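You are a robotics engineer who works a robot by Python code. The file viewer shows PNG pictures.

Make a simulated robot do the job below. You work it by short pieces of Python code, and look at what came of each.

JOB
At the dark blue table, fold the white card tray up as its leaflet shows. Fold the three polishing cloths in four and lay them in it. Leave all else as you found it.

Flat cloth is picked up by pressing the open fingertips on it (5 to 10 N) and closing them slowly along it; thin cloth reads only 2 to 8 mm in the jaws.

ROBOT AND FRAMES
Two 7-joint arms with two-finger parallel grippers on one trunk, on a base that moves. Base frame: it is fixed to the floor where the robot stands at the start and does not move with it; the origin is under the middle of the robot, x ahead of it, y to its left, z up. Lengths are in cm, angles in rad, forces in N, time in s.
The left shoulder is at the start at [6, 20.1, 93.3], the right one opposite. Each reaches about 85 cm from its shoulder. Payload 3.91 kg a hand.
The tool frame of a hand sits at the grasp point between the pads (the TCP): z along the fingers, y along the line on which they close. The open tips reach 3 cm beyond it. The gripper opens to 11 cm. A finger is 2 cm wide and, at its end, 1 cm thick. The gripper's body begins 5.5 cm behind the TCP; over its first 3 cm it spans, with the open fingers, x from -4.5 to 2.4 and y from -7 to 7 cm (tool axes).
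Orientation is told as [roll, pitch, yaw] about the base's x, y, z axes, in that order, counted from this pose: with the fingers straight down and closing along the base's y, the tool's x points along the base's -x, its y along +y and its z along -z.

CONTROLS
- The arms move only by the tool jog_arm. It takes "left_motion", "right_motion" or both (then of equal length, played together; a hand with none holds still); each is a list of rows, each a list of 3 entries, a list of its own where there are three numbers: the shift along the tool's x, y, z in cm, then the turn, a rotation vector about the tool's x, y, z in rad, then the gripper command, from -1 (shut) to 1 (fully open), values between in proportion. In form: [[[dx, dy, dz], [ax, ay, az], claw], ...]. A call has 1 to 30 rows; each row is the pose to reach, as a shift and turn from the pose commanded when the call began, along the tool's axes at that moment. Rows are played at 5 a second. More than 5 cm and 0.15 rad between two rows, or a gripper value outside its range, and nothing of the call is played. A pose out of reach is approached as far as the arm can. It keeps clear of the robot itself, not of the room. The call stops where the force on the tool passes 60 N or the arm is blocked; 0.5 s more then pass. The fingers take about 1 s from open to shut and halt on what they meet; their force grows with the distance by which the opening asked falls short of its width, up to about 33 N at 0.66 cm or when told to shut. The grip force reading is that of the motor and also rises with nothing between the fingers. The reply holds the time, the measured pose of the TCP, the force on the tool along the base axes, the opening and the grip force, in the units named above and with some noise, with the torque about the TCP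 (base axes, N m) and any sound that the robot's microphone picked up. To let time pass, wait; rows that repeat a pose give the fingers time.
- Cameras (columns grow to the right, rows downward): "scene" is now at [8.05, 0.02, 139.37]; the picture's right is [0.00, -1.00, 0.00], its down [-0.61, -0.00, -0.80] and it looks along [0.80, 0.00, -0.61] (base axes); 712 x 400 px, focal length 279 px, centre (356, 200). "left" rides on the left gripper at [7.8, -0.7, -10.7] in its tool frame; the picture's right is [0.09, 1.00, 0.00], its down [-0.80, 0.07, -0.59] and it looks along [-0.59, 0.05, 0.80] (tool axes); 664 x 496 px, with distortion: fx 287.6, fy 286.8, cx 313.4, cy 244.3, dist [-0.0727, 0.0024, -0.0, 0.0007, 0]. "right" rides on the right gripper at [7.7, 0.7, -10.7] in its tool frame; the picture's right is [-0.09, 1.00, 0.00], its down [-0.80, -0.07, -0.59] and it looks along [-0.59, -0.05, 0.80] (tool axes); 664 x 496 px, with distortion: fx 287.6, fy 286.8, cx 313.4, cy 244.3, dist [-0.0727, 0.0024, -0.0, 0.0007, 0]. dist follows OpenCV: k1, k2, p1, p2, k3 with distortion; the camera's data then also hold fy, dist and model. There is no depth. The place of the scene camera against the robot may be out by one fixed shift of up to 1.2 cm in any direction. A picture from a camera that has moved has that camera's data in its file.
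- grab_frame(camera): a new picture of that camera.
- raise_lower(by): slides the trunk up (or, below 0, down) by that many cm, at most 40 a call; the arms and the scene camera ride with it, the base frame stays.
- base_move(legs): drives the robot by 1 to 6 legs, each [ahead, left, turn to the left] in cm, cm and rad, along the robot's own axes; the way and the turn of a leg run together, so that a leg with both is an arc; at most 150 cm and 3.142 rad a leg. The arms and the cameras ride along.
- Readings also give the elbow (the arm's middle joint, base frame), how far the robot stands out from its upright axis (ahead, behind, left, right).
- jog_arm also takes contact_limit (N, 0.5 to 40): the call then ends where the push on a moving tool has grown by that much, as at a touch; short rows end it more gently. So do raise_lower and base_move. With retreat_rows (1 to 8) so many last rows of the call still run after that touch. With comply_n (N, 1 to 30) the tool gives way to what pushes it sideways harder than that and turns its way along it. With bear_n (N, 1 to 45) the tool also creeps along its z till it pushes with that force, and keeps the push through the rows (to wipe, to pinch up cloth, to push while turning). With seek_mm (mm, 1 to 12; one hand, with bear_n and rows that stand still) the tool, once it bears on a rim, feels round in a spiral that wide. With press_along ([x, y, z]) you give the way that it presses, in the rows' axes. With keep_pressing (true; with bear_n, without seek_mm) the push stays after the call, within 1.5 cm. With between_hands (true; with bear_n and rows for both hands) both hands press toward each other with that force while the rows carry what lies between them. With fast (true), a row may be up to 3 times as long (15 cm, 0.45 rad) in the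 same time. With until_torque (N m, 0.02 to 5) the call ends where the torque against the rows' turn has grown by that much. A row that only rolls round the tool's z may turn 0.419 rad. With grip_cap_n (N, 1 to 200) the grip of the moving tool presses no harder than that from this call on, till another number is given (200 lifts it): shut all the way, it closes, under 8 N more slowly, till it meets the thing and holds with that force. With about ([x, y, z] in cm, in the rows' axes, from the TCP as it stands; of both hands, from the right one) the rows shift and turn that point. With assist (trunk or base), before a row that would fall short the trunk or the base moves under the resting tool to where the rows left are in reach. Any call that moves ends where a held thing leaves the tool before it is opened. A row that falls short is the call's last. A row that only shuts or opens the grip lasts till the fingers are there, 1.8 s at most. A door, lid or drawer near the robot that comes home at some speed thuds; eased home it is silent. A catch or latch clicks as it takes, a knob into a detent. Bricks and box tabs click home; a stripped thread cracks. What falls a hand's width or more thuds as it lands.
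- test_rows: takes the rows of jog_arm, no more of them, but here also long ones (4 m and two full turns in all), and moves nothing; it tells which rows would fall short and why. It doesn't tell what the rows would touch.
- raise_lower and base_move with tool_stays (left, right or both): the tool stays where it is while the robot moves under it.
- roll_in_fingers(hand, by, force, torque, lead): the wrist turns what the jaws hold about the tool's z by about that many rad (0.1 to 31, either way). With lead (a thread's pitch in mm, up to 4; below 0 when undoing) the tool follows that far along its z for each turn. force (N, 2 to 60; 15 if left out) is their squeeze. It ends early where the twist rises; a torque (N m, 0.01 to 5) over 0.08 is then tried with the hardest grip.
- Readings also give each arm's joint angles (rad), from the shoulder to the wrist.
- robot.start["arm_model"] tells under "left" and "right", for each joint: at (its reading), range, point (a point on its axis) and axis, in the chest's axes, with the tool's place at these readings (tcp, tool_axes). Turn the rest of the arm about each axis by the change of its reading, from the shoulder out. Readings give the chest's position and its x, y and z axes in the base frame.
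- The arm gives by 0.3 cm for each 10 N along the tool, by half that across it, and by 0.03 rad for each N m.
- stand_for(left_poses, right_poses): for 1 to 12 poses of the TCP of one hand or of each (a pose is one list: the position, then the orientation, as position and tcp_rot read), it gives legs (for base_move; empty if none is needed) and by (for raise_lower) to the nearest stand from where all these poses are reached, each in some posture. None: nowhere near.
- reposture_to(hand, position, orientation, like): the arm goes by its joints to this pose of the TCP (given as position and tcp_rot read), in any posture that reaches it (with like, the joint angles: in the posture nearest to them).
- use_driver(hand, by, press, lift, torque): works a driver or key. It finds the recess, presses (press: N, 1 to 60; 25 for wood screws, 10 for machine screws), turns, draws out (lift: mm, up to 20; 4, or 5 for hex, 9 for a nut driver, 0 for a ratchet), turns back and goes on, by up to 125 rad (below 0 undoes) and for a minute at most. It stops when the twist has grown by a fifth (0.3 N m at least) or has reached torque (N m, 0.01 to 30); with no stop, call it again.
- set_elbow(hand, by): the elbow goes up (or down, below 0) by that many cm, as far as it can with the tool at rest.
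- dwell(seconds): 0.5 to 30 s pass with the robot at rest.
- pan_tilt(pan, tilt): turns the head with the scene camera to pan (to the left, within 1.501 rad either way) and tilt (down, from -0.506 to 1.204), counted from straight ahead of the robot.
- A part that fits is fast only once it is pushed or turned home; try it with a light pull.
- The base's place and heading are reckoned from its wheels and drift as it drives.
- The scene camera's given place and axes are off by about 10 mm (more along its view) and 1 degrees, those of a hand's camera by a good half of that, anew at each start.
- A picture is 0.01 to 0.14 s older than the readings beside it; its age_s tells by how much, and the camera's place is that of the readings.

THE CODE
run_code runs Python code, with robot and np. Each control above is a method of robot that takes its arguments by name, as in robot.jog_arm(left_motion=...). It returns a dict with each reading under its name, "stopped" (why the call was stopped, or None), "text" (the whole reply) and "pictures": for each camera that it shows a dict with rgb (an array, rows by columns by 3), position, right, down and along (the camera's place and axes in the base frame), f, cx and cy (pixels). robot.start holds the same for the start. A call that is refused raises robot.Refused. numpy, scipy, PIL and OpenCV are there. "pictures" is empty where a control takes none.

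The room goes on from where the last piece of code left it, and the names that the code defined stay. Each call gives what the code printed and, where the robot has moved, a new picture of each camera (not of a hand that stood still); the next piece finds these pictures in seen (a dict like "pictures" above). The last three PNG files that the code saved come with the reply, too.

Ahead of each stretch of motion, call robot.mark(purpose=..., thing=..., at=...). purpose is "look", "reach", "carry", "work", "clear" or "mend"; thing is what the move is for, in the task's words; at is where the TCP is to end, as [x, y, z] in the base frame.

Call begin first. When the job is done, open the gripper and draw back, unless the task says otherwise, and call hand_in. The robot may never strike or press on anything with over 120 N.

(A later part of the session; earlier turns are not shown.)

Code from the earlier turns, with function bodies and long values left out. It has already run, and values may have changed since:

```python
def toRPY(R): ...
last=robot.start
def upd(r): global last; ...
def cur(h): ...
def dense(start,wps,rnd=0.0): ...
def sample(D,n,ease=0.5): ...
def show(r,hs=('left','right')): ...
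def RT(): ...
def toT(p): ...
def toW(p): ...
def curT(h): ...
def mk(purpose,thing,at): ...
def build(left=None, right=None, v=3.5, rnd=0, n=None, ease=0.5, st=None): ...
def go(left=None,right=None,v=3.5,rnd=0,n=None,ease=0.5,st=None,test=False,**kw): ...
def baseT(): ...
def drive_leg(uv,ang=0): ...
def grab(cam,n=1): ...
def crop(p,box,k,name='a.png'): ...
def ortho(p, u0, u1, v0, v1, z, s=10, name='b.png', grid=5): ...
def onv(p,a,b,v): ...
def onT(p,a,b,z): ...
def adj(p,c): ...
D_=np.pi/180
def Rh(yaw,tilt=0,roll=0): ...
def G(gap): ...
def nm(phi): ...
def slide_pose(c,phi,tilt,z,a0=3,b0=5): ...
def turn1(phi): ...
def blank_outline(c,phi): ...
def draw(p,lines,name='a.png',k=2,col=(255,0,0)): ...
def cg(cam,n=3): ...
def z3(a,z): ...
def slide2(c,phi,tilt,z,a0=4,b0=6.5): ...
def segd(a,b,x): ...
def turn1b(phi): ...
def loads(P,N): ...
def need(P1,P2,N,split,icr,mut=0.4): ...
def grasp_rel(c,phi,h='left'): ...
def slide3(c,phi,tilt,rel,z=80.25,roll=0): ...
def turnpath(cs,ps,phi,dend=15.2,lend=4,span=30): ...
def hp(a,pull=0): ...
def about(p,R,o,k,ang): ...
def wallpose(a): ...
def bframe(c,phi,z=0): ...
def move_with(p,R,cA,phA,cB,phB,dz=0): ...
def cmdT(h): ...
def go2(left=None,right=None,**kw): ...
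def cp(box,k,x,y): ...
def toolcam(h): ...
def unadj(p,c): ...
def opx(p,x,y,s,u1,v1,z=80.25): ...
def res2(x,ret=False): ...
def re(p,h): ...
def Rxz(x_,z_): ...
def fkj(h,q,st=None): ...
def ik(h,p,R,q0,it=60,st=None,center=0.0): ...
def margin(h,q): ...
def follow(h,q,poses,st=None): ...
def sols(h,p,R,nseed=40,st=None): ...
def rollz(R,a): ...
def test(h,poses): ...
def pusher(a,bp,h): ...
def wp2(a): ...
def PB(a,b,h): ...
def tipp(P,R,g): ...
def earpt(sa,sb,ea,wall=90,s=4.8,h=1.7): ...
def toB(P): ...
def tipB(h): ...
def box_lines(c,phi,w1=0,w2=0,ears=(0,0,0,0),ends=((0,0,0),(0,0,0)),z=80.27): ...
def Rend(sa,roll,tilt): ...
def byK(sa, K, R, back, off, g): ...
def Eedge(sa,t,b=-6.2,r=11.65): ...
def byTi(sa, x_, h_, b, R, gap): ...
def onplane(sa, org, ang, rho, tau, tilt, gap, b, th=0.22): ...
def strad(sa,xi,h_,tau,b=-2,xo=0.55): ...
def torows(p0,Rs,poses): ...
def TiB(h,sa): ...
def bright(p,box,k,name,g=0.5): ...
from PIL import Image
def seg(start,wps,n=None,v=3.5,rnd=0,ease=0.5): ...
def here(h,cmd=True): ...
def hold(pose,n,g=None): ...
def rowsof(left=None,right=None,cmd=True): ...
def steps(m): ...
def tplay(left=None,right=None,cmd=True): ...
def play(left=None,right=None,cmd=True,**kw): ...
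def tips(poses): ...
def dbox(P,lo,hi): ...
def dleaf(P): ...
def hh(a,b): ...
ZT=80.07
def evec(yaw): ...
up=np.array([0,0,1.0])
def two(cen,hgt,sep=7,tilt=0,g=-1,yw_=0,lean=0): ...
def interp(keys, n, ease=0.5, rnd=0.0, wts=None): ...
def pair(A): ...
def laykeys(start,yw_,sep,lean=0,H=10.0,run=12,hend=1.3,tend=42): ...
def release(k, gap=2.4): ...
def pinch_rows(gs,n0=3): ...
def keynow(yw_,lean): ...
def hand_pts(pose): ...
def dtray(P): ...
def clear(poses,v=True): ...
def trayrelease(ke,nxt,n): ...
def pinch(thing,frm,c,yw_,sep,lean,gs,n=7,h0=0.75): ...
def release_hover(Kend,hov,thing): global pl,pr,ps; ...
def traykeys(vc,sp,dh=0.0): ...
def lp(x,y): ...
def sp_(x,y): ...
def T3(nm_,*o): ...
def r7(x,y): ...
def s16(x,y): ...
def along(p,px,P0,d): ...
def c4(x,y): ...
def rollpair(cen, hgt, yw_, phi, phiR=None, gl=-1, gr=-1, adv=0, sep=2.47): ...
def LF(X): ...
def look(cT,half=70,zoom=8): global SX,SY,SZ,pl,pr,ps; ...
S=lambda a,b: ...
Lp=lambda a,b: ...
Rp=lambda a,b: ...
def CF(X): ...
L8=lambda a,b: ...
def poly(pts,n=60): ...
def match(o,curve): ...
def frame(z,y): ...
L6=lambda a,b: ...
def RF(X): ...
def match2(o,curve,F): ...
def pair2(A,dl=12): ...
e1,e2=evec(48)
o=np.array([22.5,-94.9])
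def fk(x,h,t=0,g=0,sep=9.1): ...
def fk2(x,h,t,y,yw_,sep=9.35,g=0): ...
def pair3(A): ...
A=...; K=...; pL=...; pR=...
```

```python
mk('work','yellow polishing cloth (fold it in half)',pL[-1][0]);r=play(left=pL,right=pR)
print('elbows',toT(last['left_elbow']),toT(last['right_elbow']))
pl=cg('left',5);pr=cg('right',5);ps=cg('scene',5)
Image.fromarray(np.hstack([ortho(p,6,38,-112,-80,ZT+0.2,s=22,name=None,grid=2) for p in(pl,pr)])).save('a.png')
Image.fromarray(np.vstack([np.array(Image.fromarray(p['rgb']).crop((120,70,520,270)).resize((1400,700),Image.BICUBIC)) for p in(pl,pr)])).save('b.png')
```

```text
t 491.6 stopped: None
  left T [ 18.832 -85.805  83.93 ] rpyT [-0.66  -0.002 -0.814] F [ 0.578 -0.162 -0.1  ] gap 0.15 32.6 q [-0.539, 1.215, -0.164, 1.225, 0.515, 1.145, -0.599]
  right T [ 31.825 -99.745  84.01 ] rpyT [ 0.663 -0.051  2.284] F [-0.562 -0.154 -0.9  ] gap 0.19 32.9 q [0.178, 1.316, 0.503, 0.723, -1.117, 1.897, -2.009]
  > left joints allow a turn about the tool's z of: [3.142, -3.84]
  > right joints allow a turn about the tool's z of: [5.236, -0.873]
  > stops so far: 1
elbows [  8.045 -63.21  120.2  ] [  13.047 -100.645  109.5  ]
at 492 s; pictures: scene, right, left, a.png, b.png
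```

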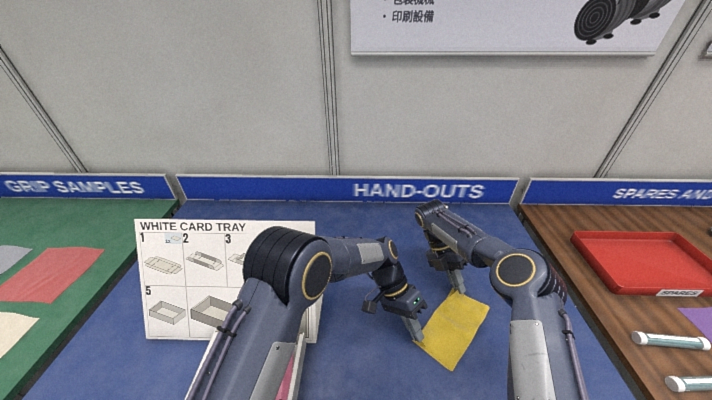

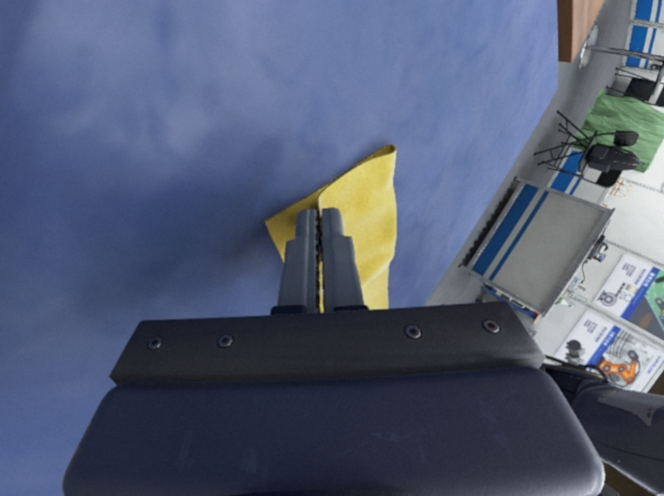

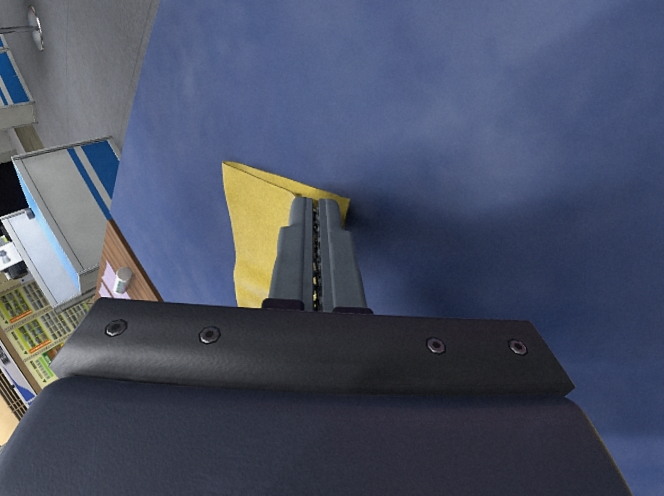

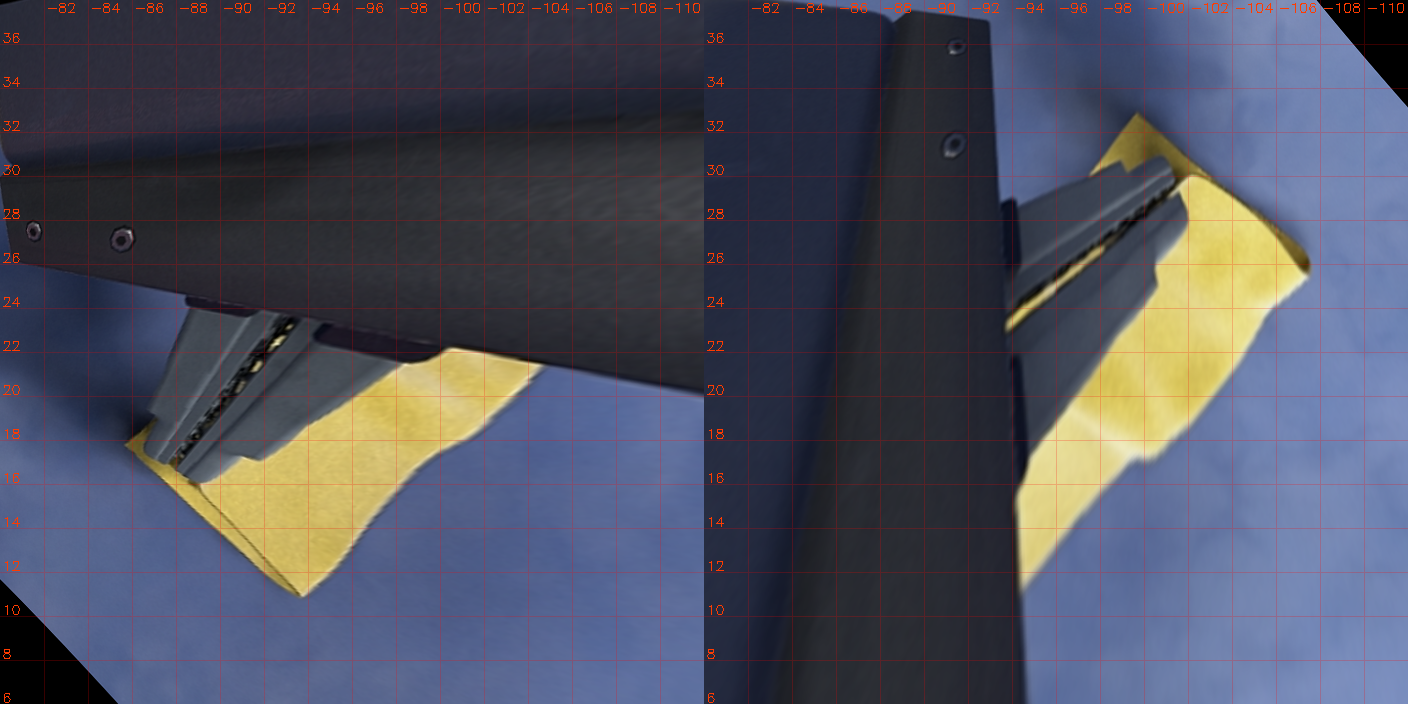

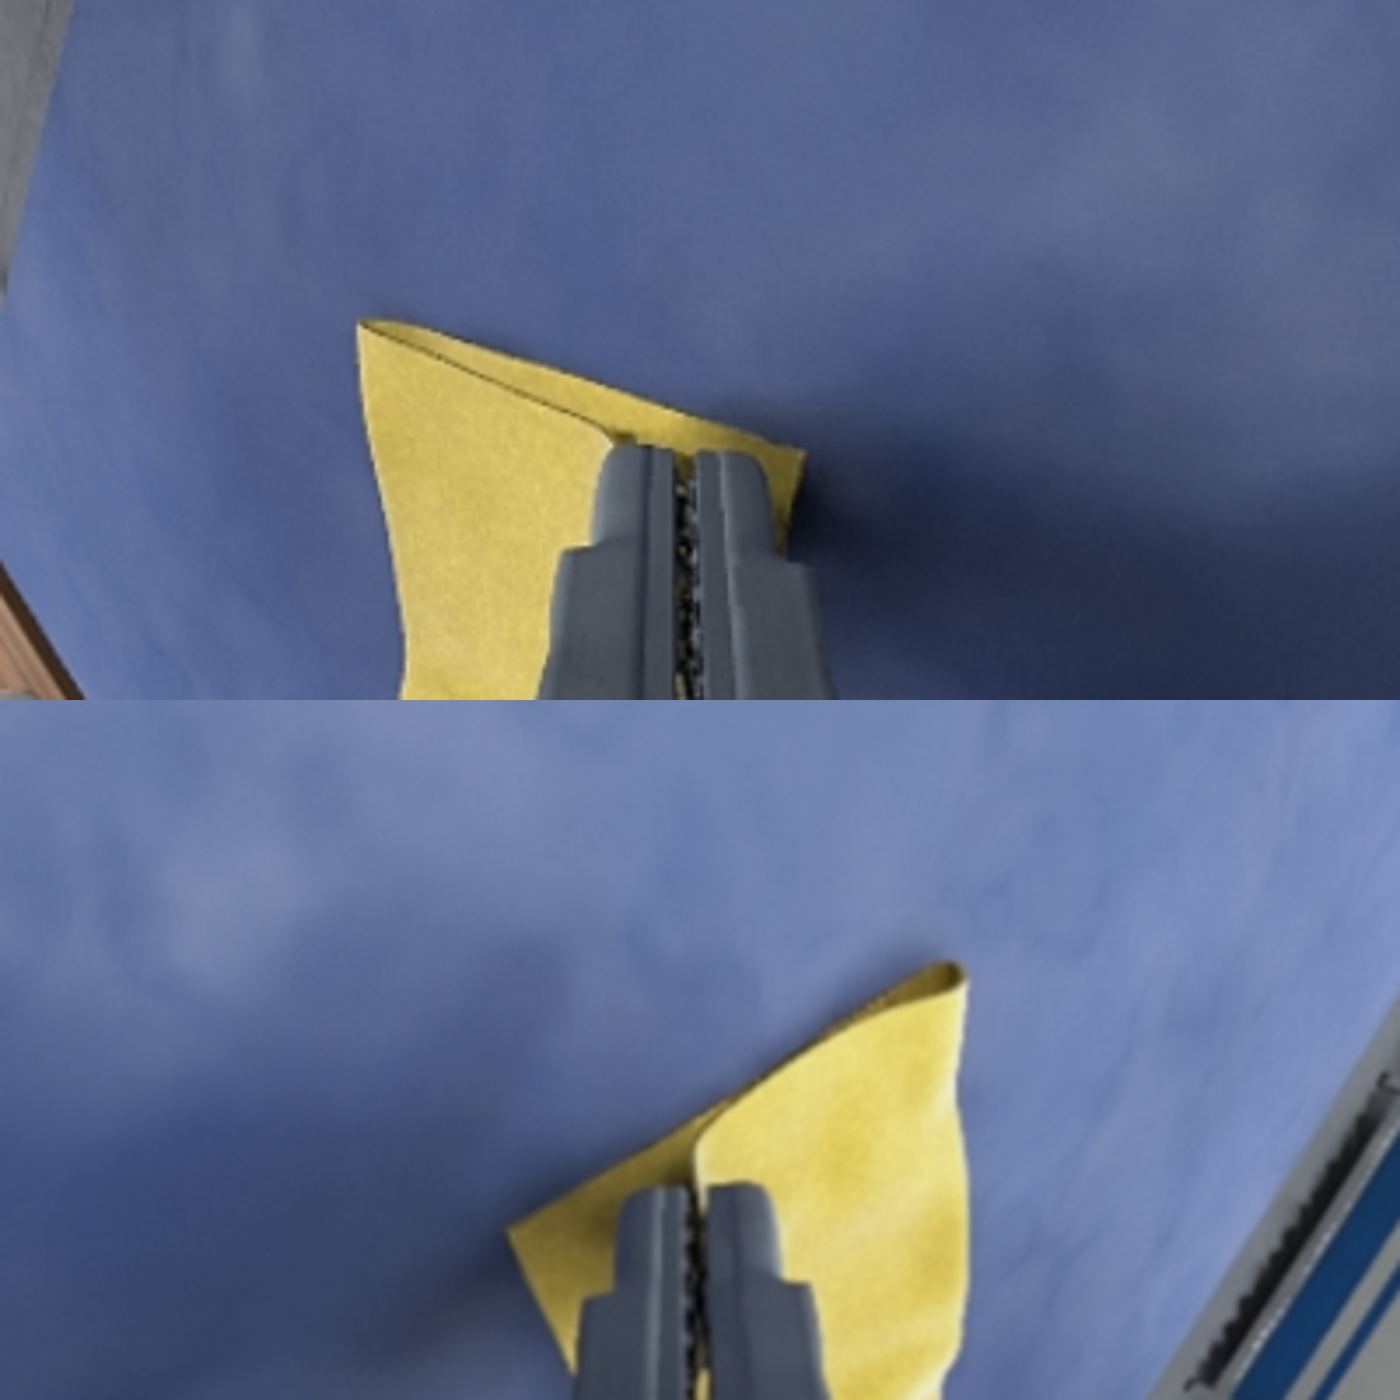

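```python
kend=np.array(K[-1]);a_,b_=evec(43.1);nn=-a_*np.cos(38*D_)+up*np.sin(38*D_)
k0=kend.copy();k0[:2]+=0.35*a_[:2];k0[2]-=0.2
k1=k0.copy();k1[:3]+=nn*0.85;k1[5]=1.9
k2=k1.copy();k2[:3]+=a_*2.6+up*0.9;k2[5]=2.2
k3=k2.copy();k3[:3]+=a_*0.2+up*3.6;k3[4]=-26;k3[5]=2.8
hov=np.array([21.8,-96.6,6,2.75,0,4.8,-43.2,20])
A0=np.array([k0,(k0+k1)/2,k1,k1]);A0[1,5]=1.9
A1=interp([k1,k2,k3,hov],26,ease=0.45,rnd=1.0)
A=np.vstack([A0,A1]);pL,pR=pair(A)
# the right hand starts with its small extra lean
ex=np.clip(1-(np.arange(len(A))-6)/8,0,1)
pR=[two(k[:2],k[2]+0.1*e,k[3],k[4],G(k[5]),k[6],k[7]+3.6*e)[1] for k,e in zip(A,ex)]
clear(pL);clear(pR);print('hand-hand',min(hh(a,b) for a,b in zip(pL,pR)),'left wrist',np.round([a[0]-20.5*a[1][:,2] for a in pL[::5]],0))
if tplay(left=pL,right=pR):
    mk('reach','yellow polishing cloth (middle of the strip)',pL[-1][0]);r=play(left=pL,right=pR)
    print('elbows',toT(last['left_elbow']),toT(last['right_elbow']))
    pl=cg('left',5);pr=cg('right',5);ps=cg('scene',5)
    Image.fromarray(np.hstack([ortho(p,8,36,-111,-83,ZT+0.3,s=22,name=None,grid=2) for p in(pl,pr,ps)])).save('a.png')
    Image.fromarray(np.vstack([np.array(Image.fromarray(p['rgb']).crop((120,70,520,250)).resize((1400,630),Image.BICUBIC)) for p in(pl,pr)])).save('b.png')
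```

```text
body-table 3.7  fingers-table 0.4  leaflet 9.2  tray 14.7 [0 1 6 6]
body-table 3.7  fingers-table 0.4  leaflet 26.1  tray 36.4 [ 0  1  8 29]
hand-hand 2.8571088494631893 left wrist [[ 28. -77. 100.]
 [ 29. -76. 101.]
 [ 27. -78. 107.]
 [ 29. -82. 108.]
 [ 29. -85. 109.]
 [ 29. -88. 109.]]
{'left_motion': (30, np.float64(1.02), np.float64(0.095)), 'right_motion': (30, np.float64(1.21), np.float64(0.107))}
every row is in reach
t 498.1 stopped: None
  left T [ 24.449 -93.858  88.87 ] rpyT [-0.005 -0.352 -2.324] F [ 0.616  0.347 -0.1  ] gap 4.75 0.0 q [-0.649, 1.356, -0.021, 0.726, 0.096, 1.307, -1.677]
  right T [ 19.241 -99.441  88.92 ] rpyT [-0.    -0.354  0.814] F [0.027 0.096 0.2  ] gap 4.68 0.2 q [0.833, 0.478, 0.679, 1.979, -0.595, 0.593, -0.637]
  > left joints allow a turn about the tool's z of: [1.396, -4.887]
  > right joints allow a turn about the tool's z of: [5.061, -2.793]
  > stops so far: 1
elbows [  7.161 -68.259 117.1  ] [  -8.589 -113.383  127.7  ]
at 498 s; pictures: scene, right, left, a.png, b.png
```

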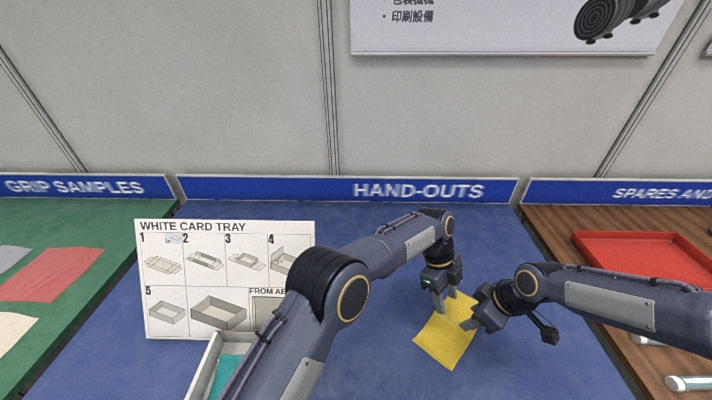

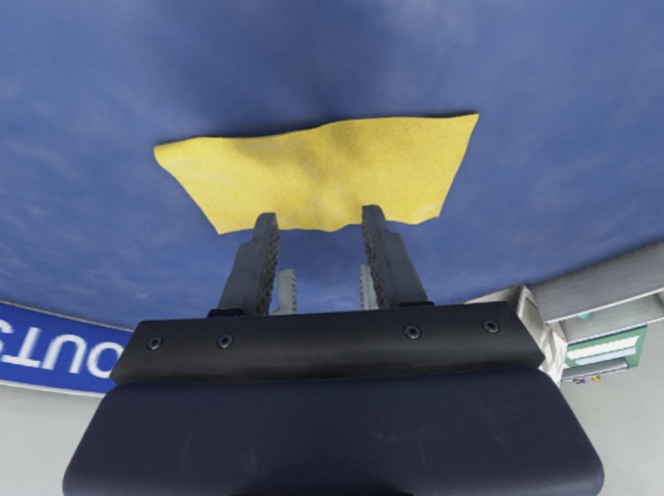

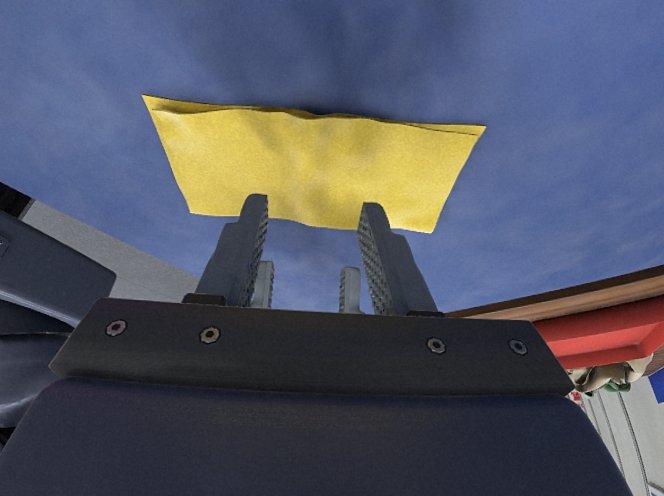

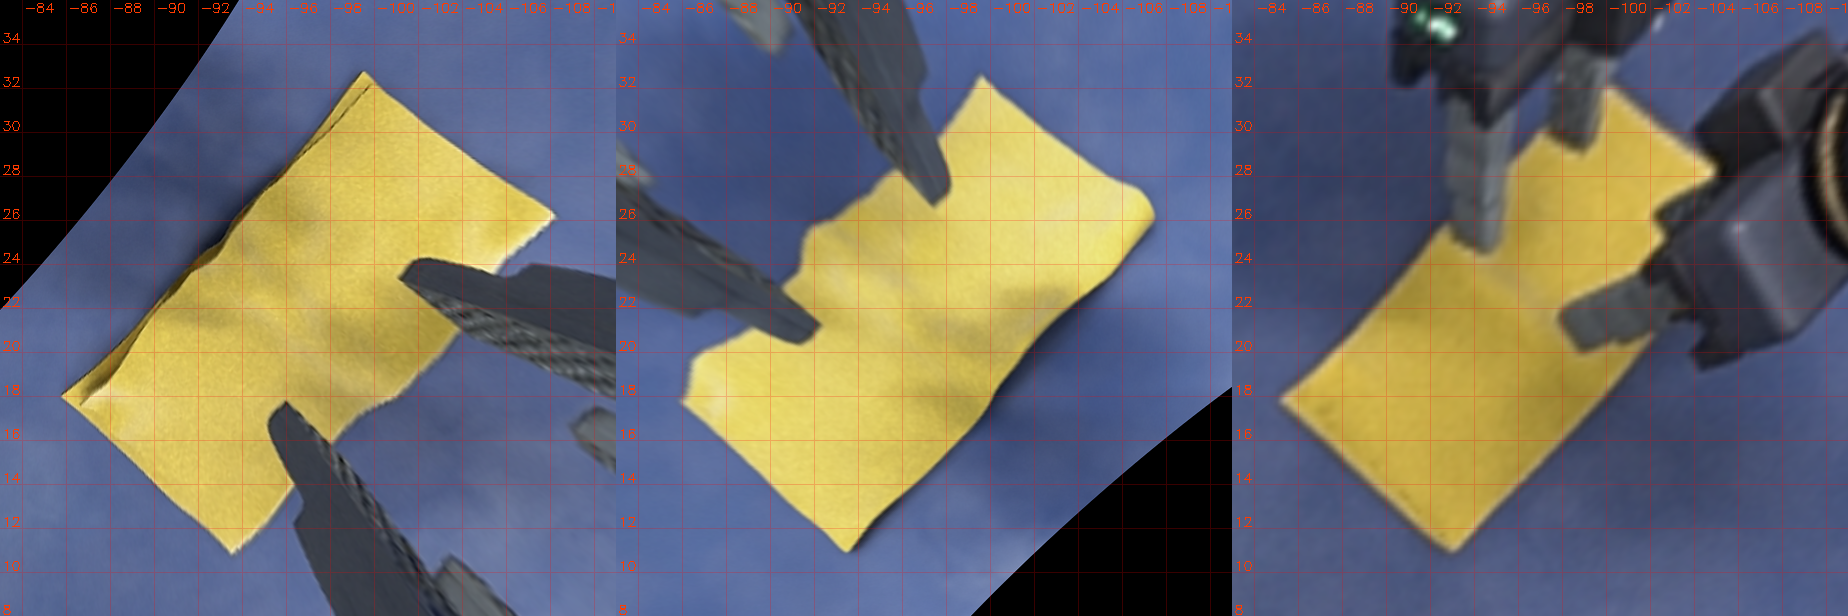

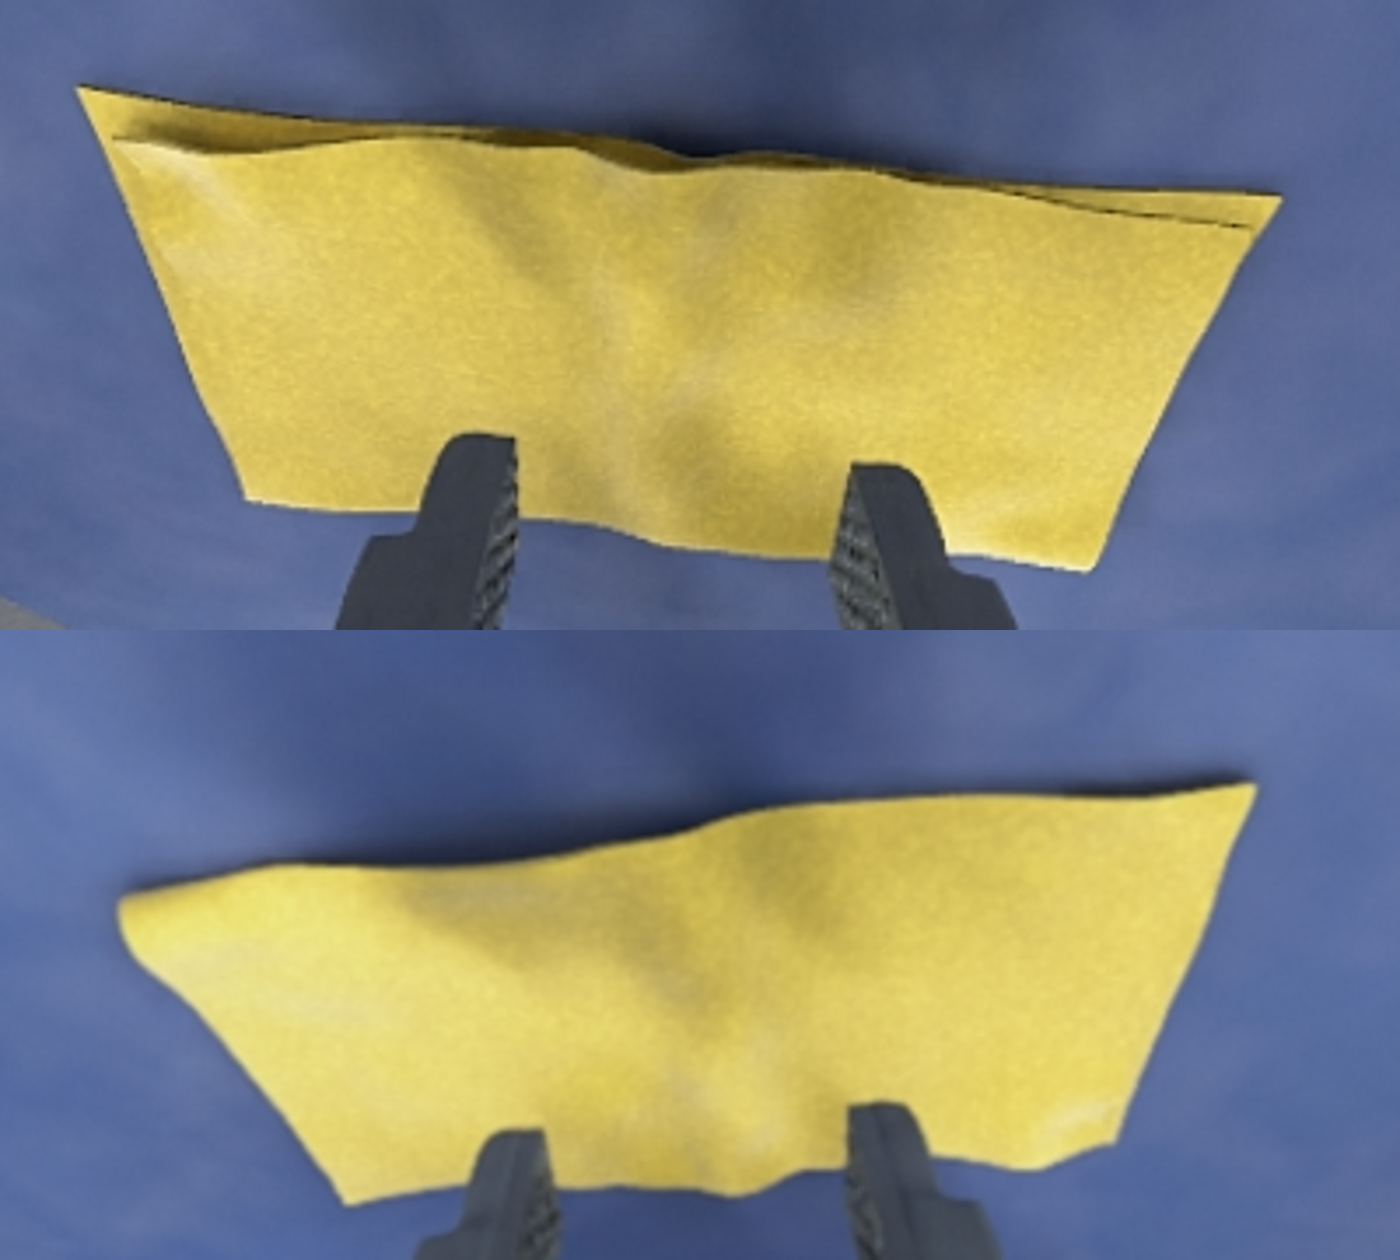

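```python
a_,b_=evec(-43.1);c=(82.0*a_+(-55.7)*b_)[:2];print(c)
r=pinch('yellow polishing cloth',hov,c,-44.5,2.85,20,[5.0,4.6,4.2,3.8,3.35,2.9,2.4,1.9,1.35,0,0],n=7,h0=1.1)
```

```text
[ 21.815 -96.698]
body-table 8.3  fingers-table 0.8  leaflet 20.9  tray 27.4 [6 6 0 6]
body-table 8.3  fingers-table 0.8  leaflet 33.1  tray 35.5 [6 6 6 6]
{'left_motion': (7, np.float64(1.01), np.float64(0.006)), 'right_motion': (7, np.float64(1.01), np.float64(0.005))}
every row is in reach
t 499.9 stopped: None
  left T [ 24.533 -93.892  84.02 ] rpyT [ 0.002 -0.349 -2.345] F [0.22  0.042 0.   ] gap 5.04 0.1 q [-0.625, 1.429, -0.014, 0.733, 0.082, 1.229, -1.721]
  right T [ 19.042 -99.447  83.96 ] rpyT [ 0.003 -0.34   0.795] F [ 0.316  0.015 -0.1  ] gap 5.0 0.0 q [0.752, 0.579, 0.536, 1.998, -0.721, 0.468, -0.541]
  > left joints allow a turn about the tool's z of: [1.396, -4.887]
  > right joints allow a turn about the tool's z of: [5.061, -2.793]
  > stops so far: 1
t 508.8 stopped: None
  left T [ 24.204 -94.215  83.35 ] rpyT [ 0.009 -0.347 -2.346] F [0.062 1.333 8.4  ] gap 0.5 7.7 q [-0.628, 1.436, -0.009, 0.744, 0.079, 1.203, -1.717]
  right T [ 19.375 -99.187  83.36 ] rpyT [ 0.003 -0.346  0.793] F [ 0.743 -0.312  7.   ] gap 0.38 33.3 q [0.737, 0.604, 0.518, 1.988, -0.731, 0.452, -0.532]
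  > left joints allow a turn about the tool's z of: [1.396, -4.887]
  > right joints allow a turn about the tool's z of: [5.061, -2.793]
  > stops so far: 1
at 509 s; pictures: scene, right, left, a.png, b.png
```

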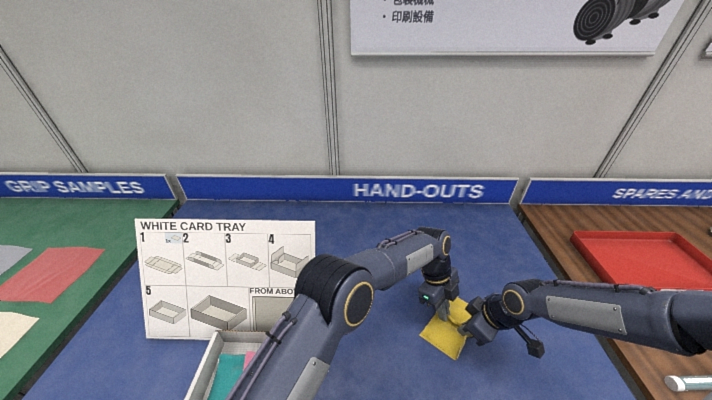

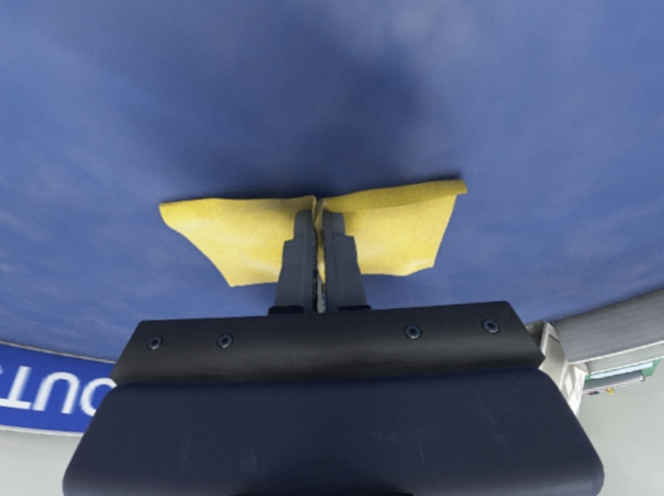

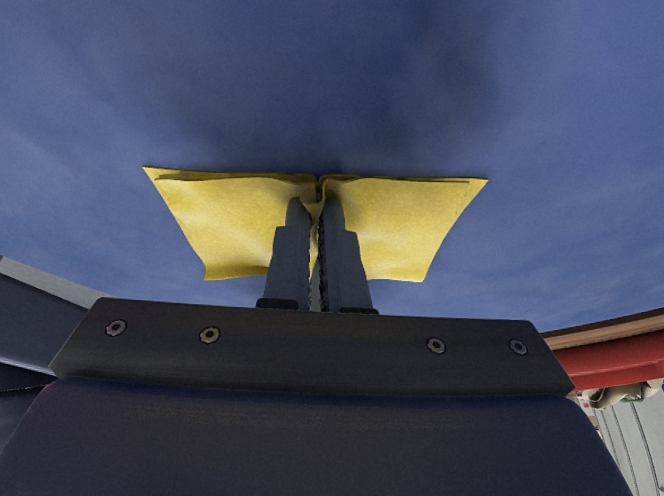

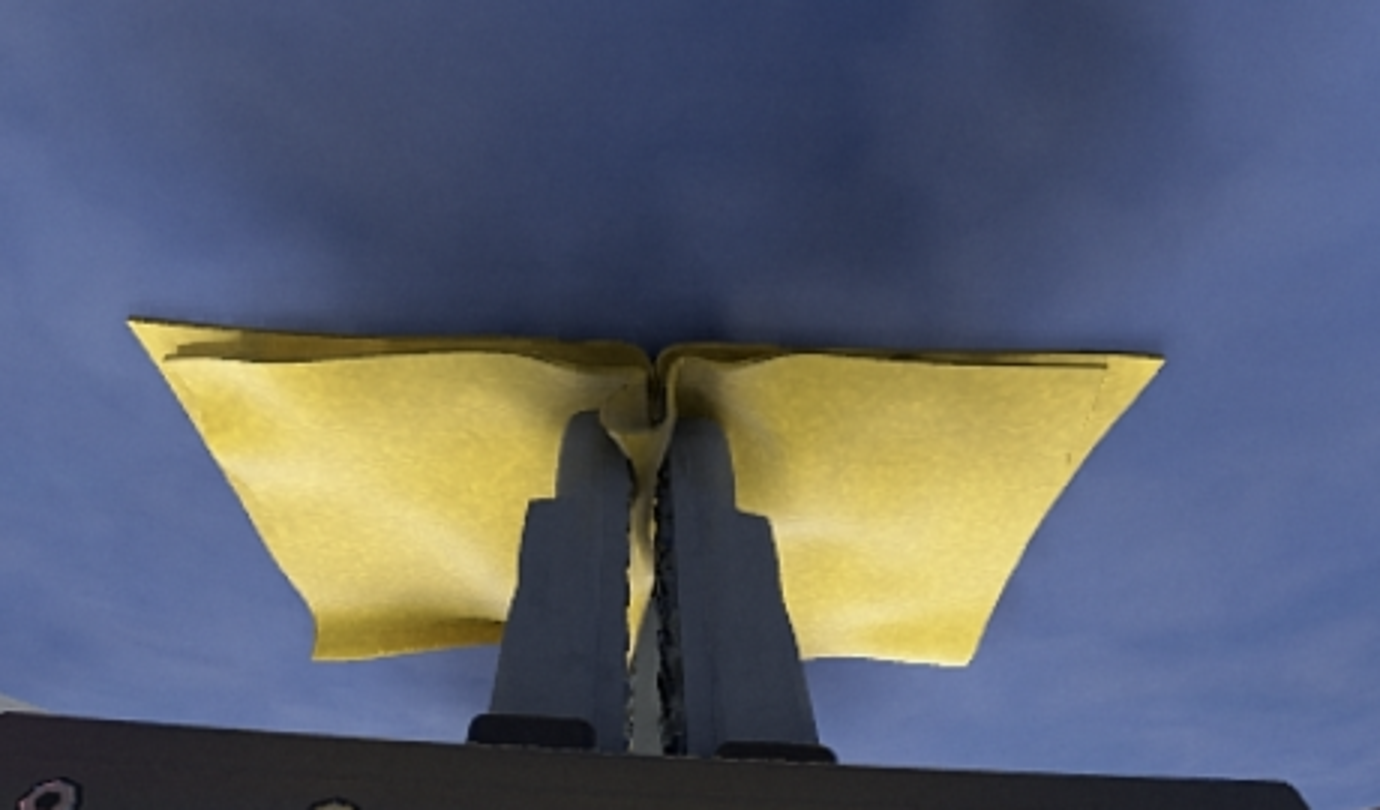

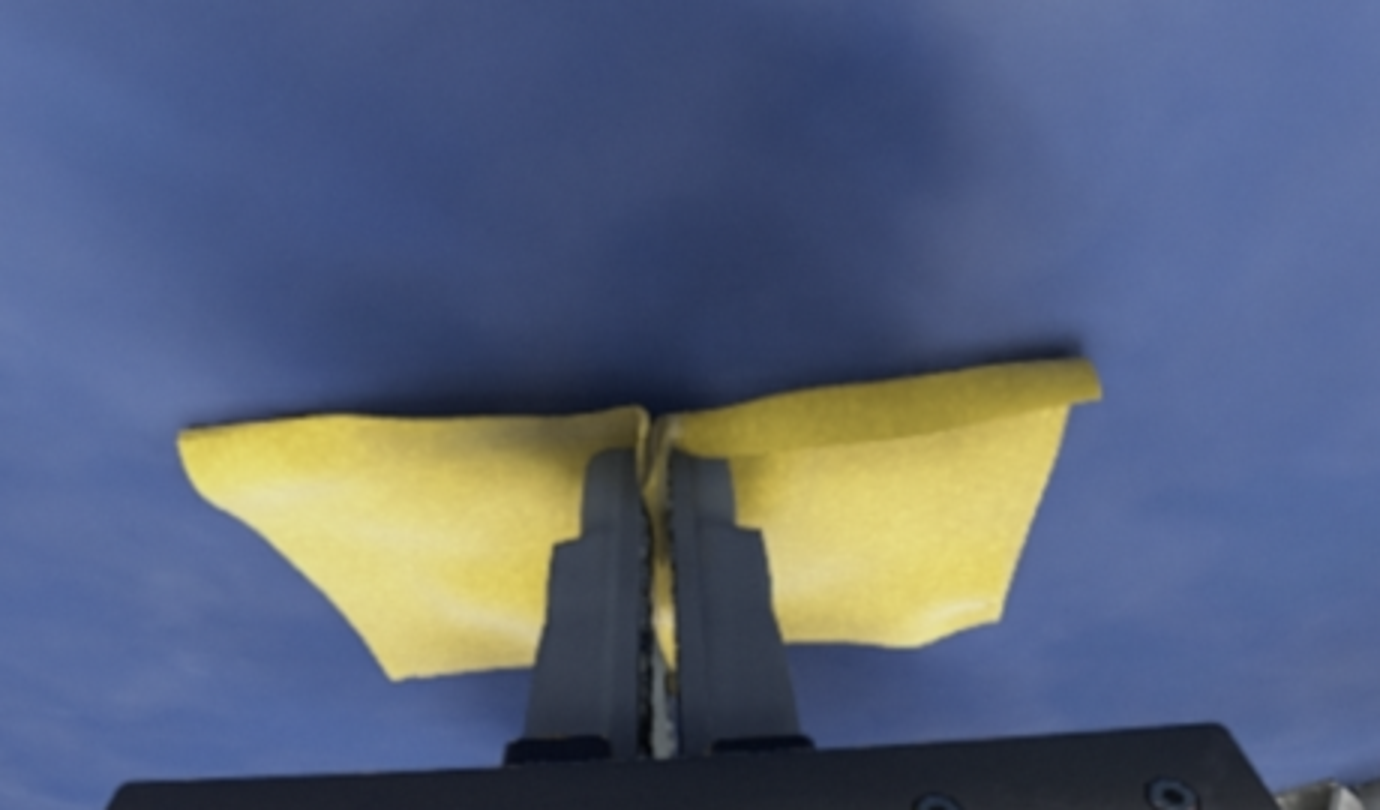

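```python
r=robot.grab_frame(camera='left');print({k:r.get(k) for k in('t','left_finger_gap','left_finger_force','right_finger_gap','right_finger_force')});print(r['text'][:600])
pl=cg('left',8);pr=cg('right',8)
a=Image.fromarray(pl['rgb']).crop((275,160,365,230)).resize((1080,840),Image.BICUBIC)
b=Image.fromarray(pr['rgb']).crop((275,180,365,250)).resize((1080,840),Image.BICUBIC)
Image.fromarray(np.vstack([np.array(a),np.array(b)])).save('a.png')
```

```text
{'t': None, 'left_finger_gap': None, 'left_finger_force': None, 'right_finger_gap': None, 'right_finger_force': None}
taken
at 509 s; pictures: a.png
```

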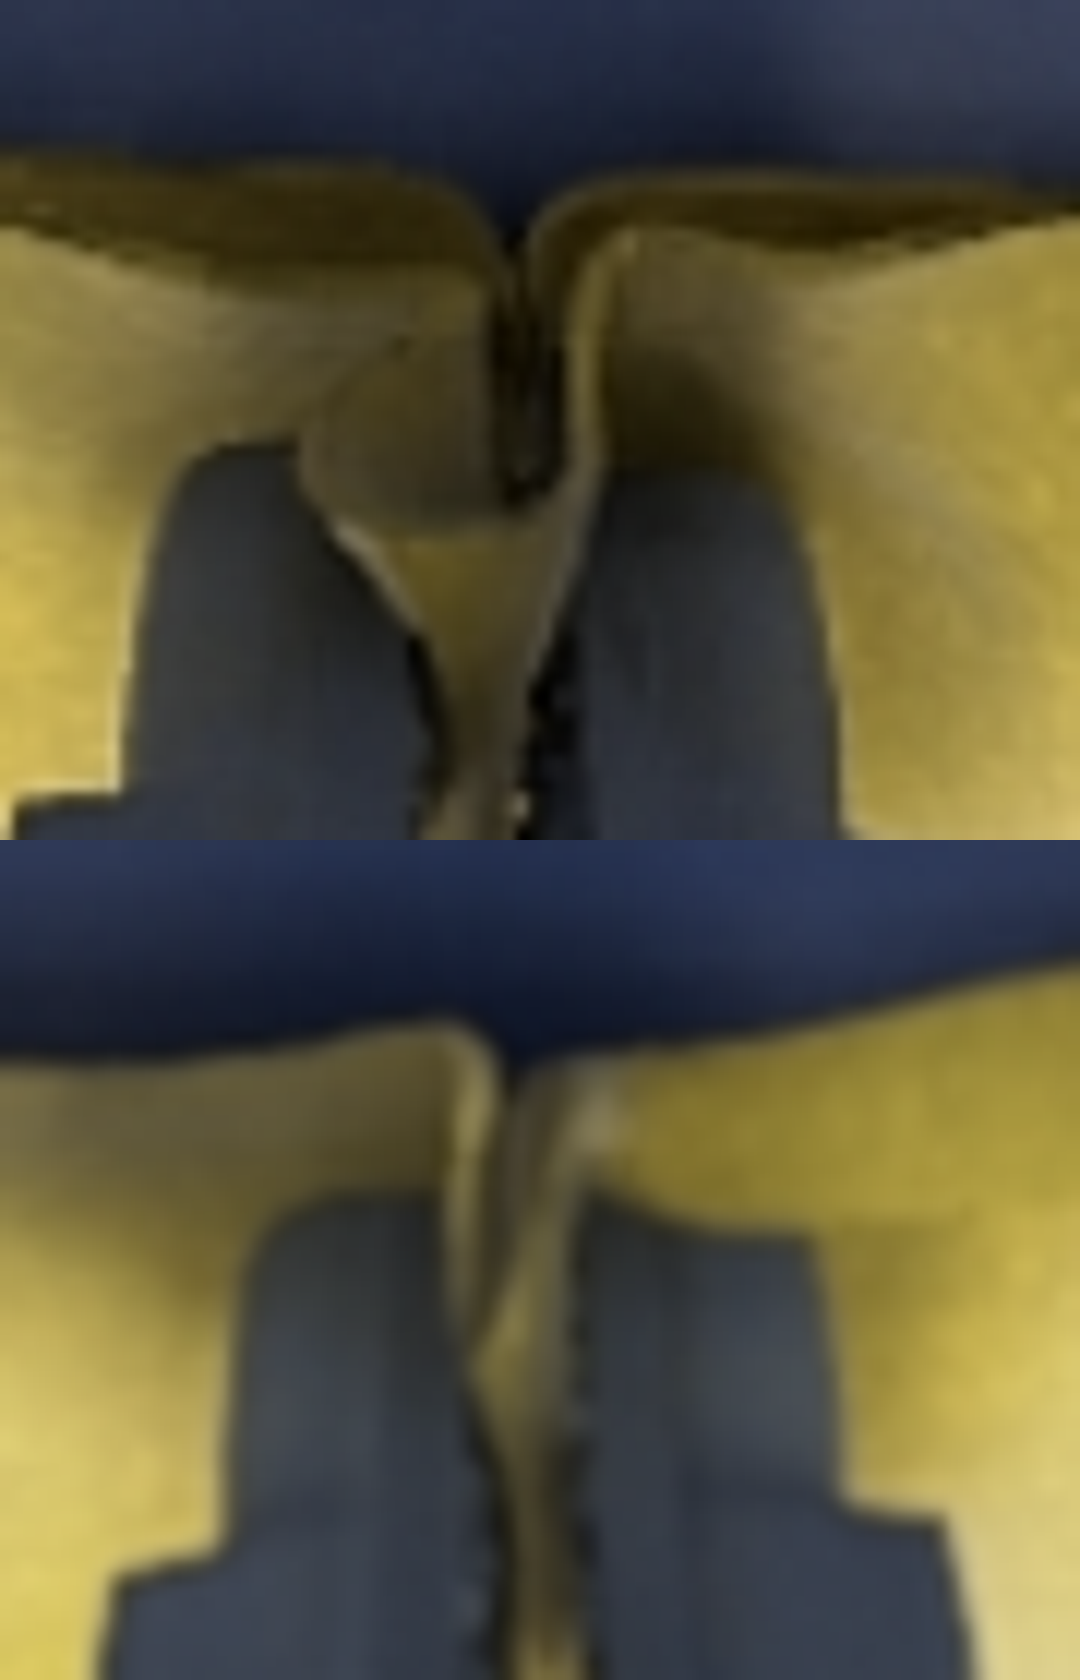

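```python
k0=keynow(-44.5,20);print(k0)
k1=list(k0);k1[2]=4.2;k1[3]=k0[3]+0.03
A=interp([k0,k1],8,1.0);pL,pR=pair(A)
mk('work','yellow polishing cloth (lift it by the second fold)',pL[-1][0]);r=play(left=pL,right=pR,cmd=False)
pl=cg('left',6);pr=cg('right',6)
Image.fromarray(np.vstack([np.array(Image.fromarray(p['rgb']).crop((170,90,470,270)).resize((1350,810),Image.BICUBIC)) for p in(pl,pr)])).save('a.png')
```

```text
[np.float64(21.79565356755711), np.float64(-96.7092516053728), np.float64(0.4633625342105461), np.float64(2.4468532400272425), 0, 0, -44.5, 20]
t 510.8 stopped: None
  left T [ 24.256 -94.25   86.74 ] rpyT [-0.005 -0.349 -2.35 ] F [-0.397 -0.304 -0.1  ] gap 0.42 5.5 q [-0.642, 1.398, -0.003, 0.714, 0.073, 1.286, -1.698]
  right T [ 19.246 -99.203  86.79 ] rpyT [-0.002 -0.353  0.795] F [ 1.179  0.501 -0.4  ] gap 0.36 33.0 q [0.778, 0.517, 0.6, 1.997, -0.646, 0.522, -0.581]
  > left joints allow a turn about the tool's z of: [1.396, -4.887]
  > right joints allow a turn about the tool's z of: [5.061, -2.793]
  > stops so far: 1
at 511 s; pictures: scene, right, left, a.png
```

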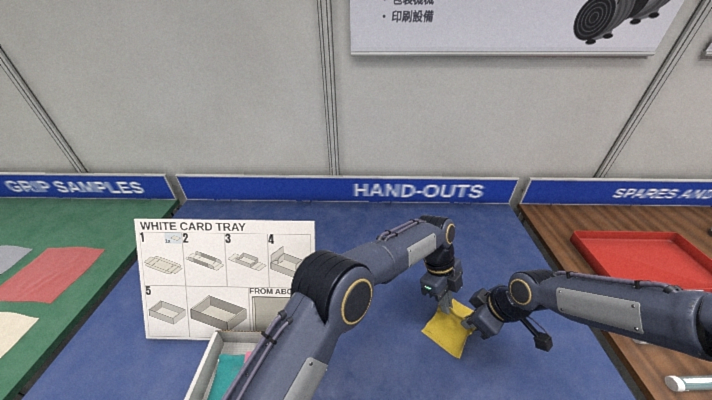

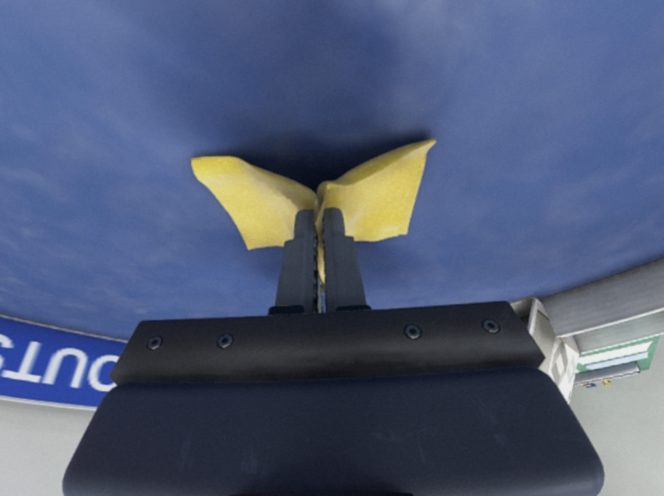

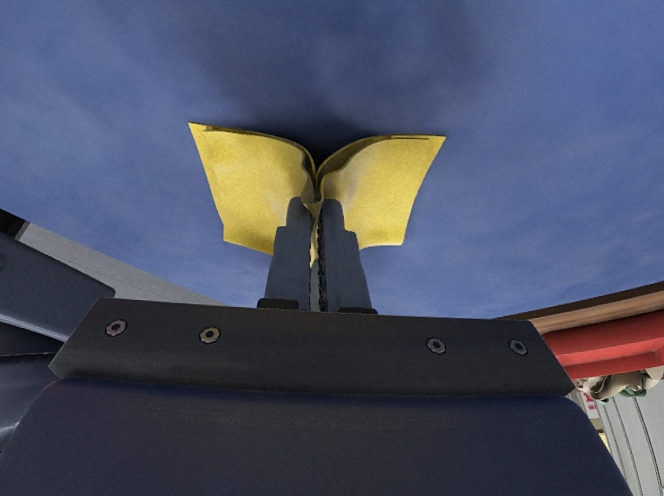

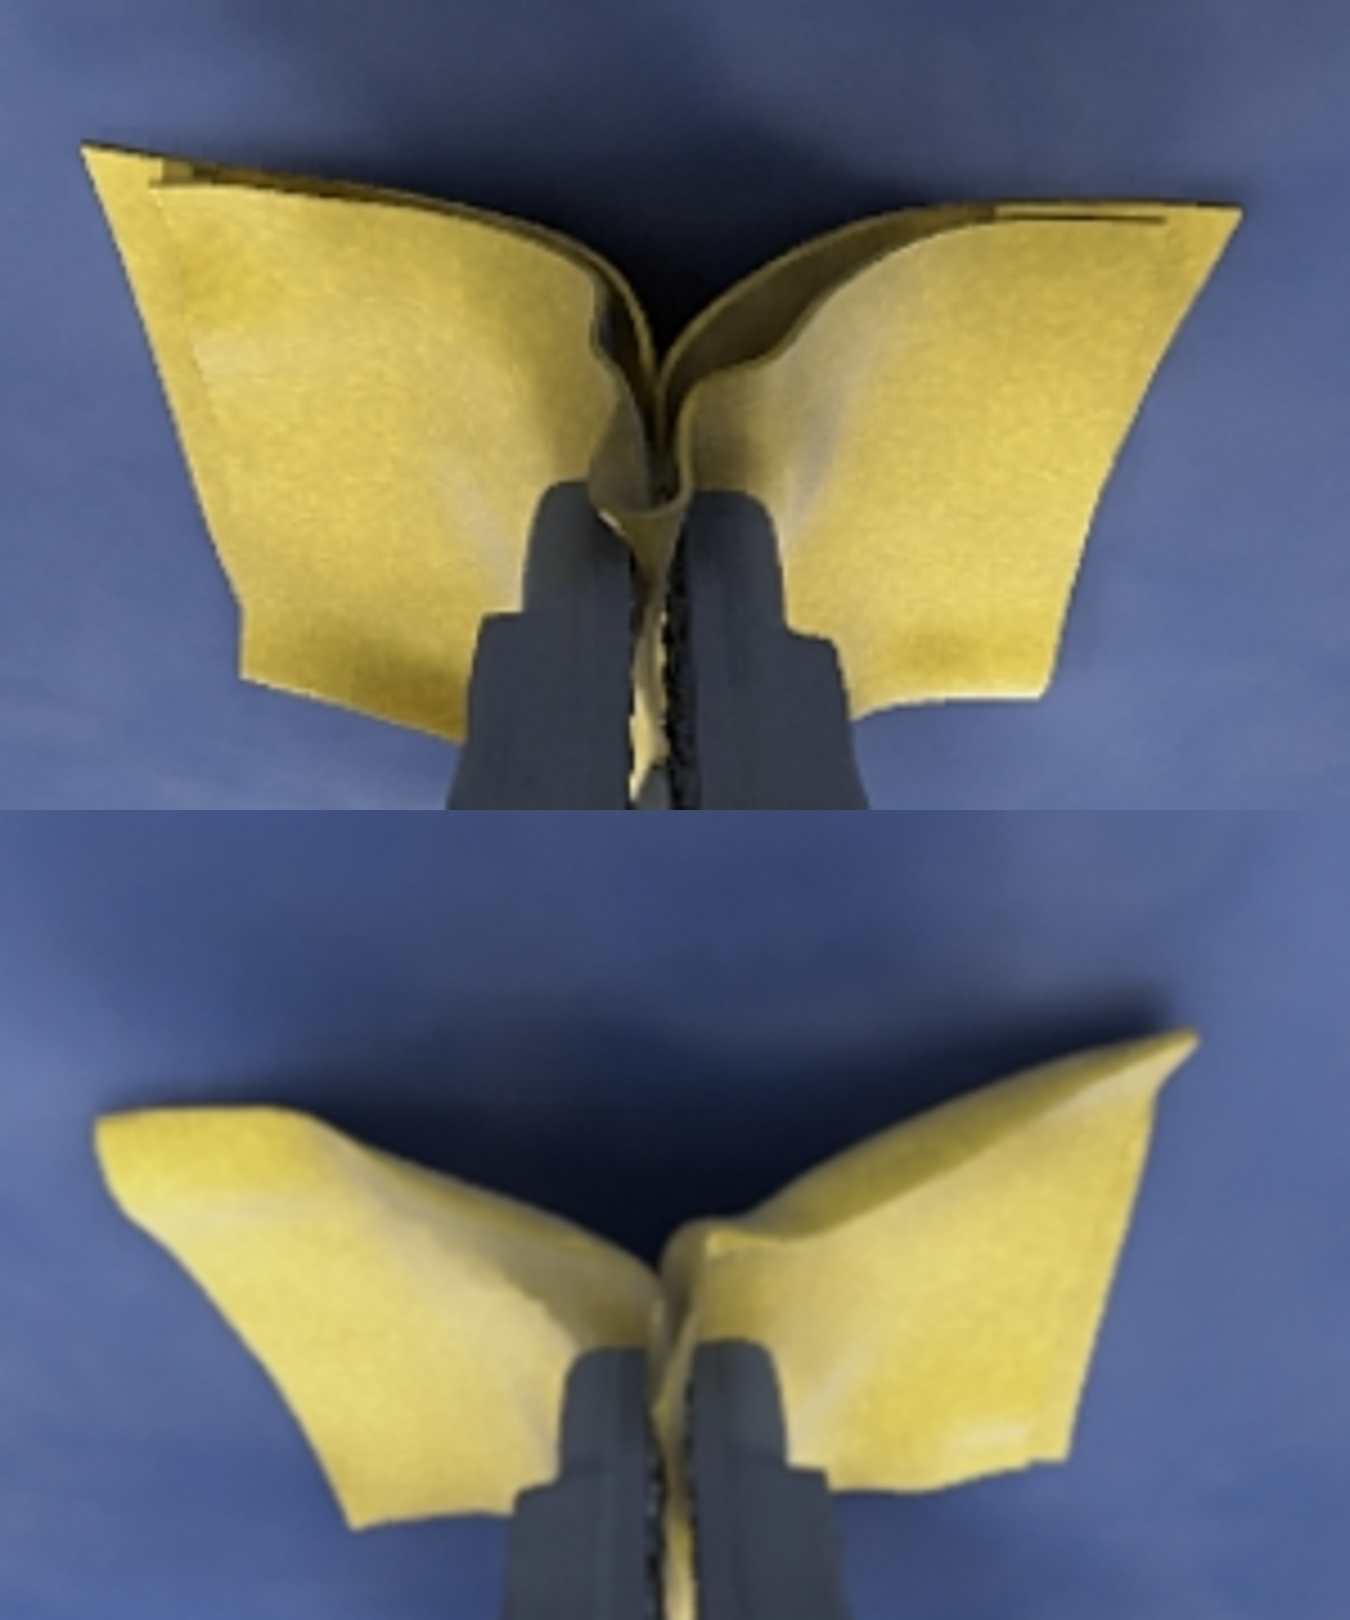

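```python
sp=float(k1[3])
K=[k1,[21.8,-96.7,10.0,sp,0,0,-44.5,20],[19.5,-92,14.5,sp,0,0,-33,20],[10,-70,17,sp,0,0,0,20]]
A=interp(K,28,0.6,2.0);pL,pR=pair(A);clear(pL);clear(pR)
print('left wrist',np.round([a[0]-20.5*a[1][:,2] for a in pL[::4]],0))
if tplay(left=pL,right=pR):
    mk('carry','yellow polishing cloth',pL[-1][0]);r=play(left=pL,right=pR)
    print('elbows',toT(last['left_elbow']),toT(last['right_elbow']))
    look([10,-70,92],65,8)
```

```text
body-table 12.0  fingers-table 4.5  leaflet 9.7  tray 13.5 [ 0  0 16 27]
body-table 12.0  fingers-table 4.5  leaflet 17.0  tray 17.2 [ 0  0 27 27]
left wrist [[ 29. -89. 107.]
 [ 29. -89. 111.]
 [ 27. -85. 115.]
 [ 23. -79. 117.]
 [ 18. -72. 118.]
 [ 14. -66. 118.]
 [ 11. -61. 119.]]
{'left_motion': (28, np.float64(1.87), np.float64(0.045)), 'right_motion': (28, np.float64(1.65), np.float64(0.045))}
every row is in reach
t 517.6 stopped: None
  left T [ 10.072 -66.467  99.86 ] rpyT [-0.002 -0.347 -1.57 ] F [ 0.647 -0.285  0.   ] gap 0.42 4.7 q [-0.602, 0.251, -0.229, 2.047, 0.073, 0.852, -1.239]
  right T [  9.985 -73.452  99.76 ] rpyT [ 0.    -0.344  1.57 ] F [ 0.343  0.112 -0.3  ] gap 0.34 32.5 q [0.26, 0.497, 0.977, 2.007, -0.529, 0.915, -0.571]
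  > left joints allow a turn about the tool's z of: [1.92, -5.236]
  > right joints allow a turn about the tool's z of: [4.014, -2.967]
  > stops so far: 1
elbows [-12.26  -45.271 135.9  ] [  -3.516 -106.392  130.   ]
scene crop origin 282 286 8
at 518 s; pictures: scene, right, left, a.png, b.png, c.png
```

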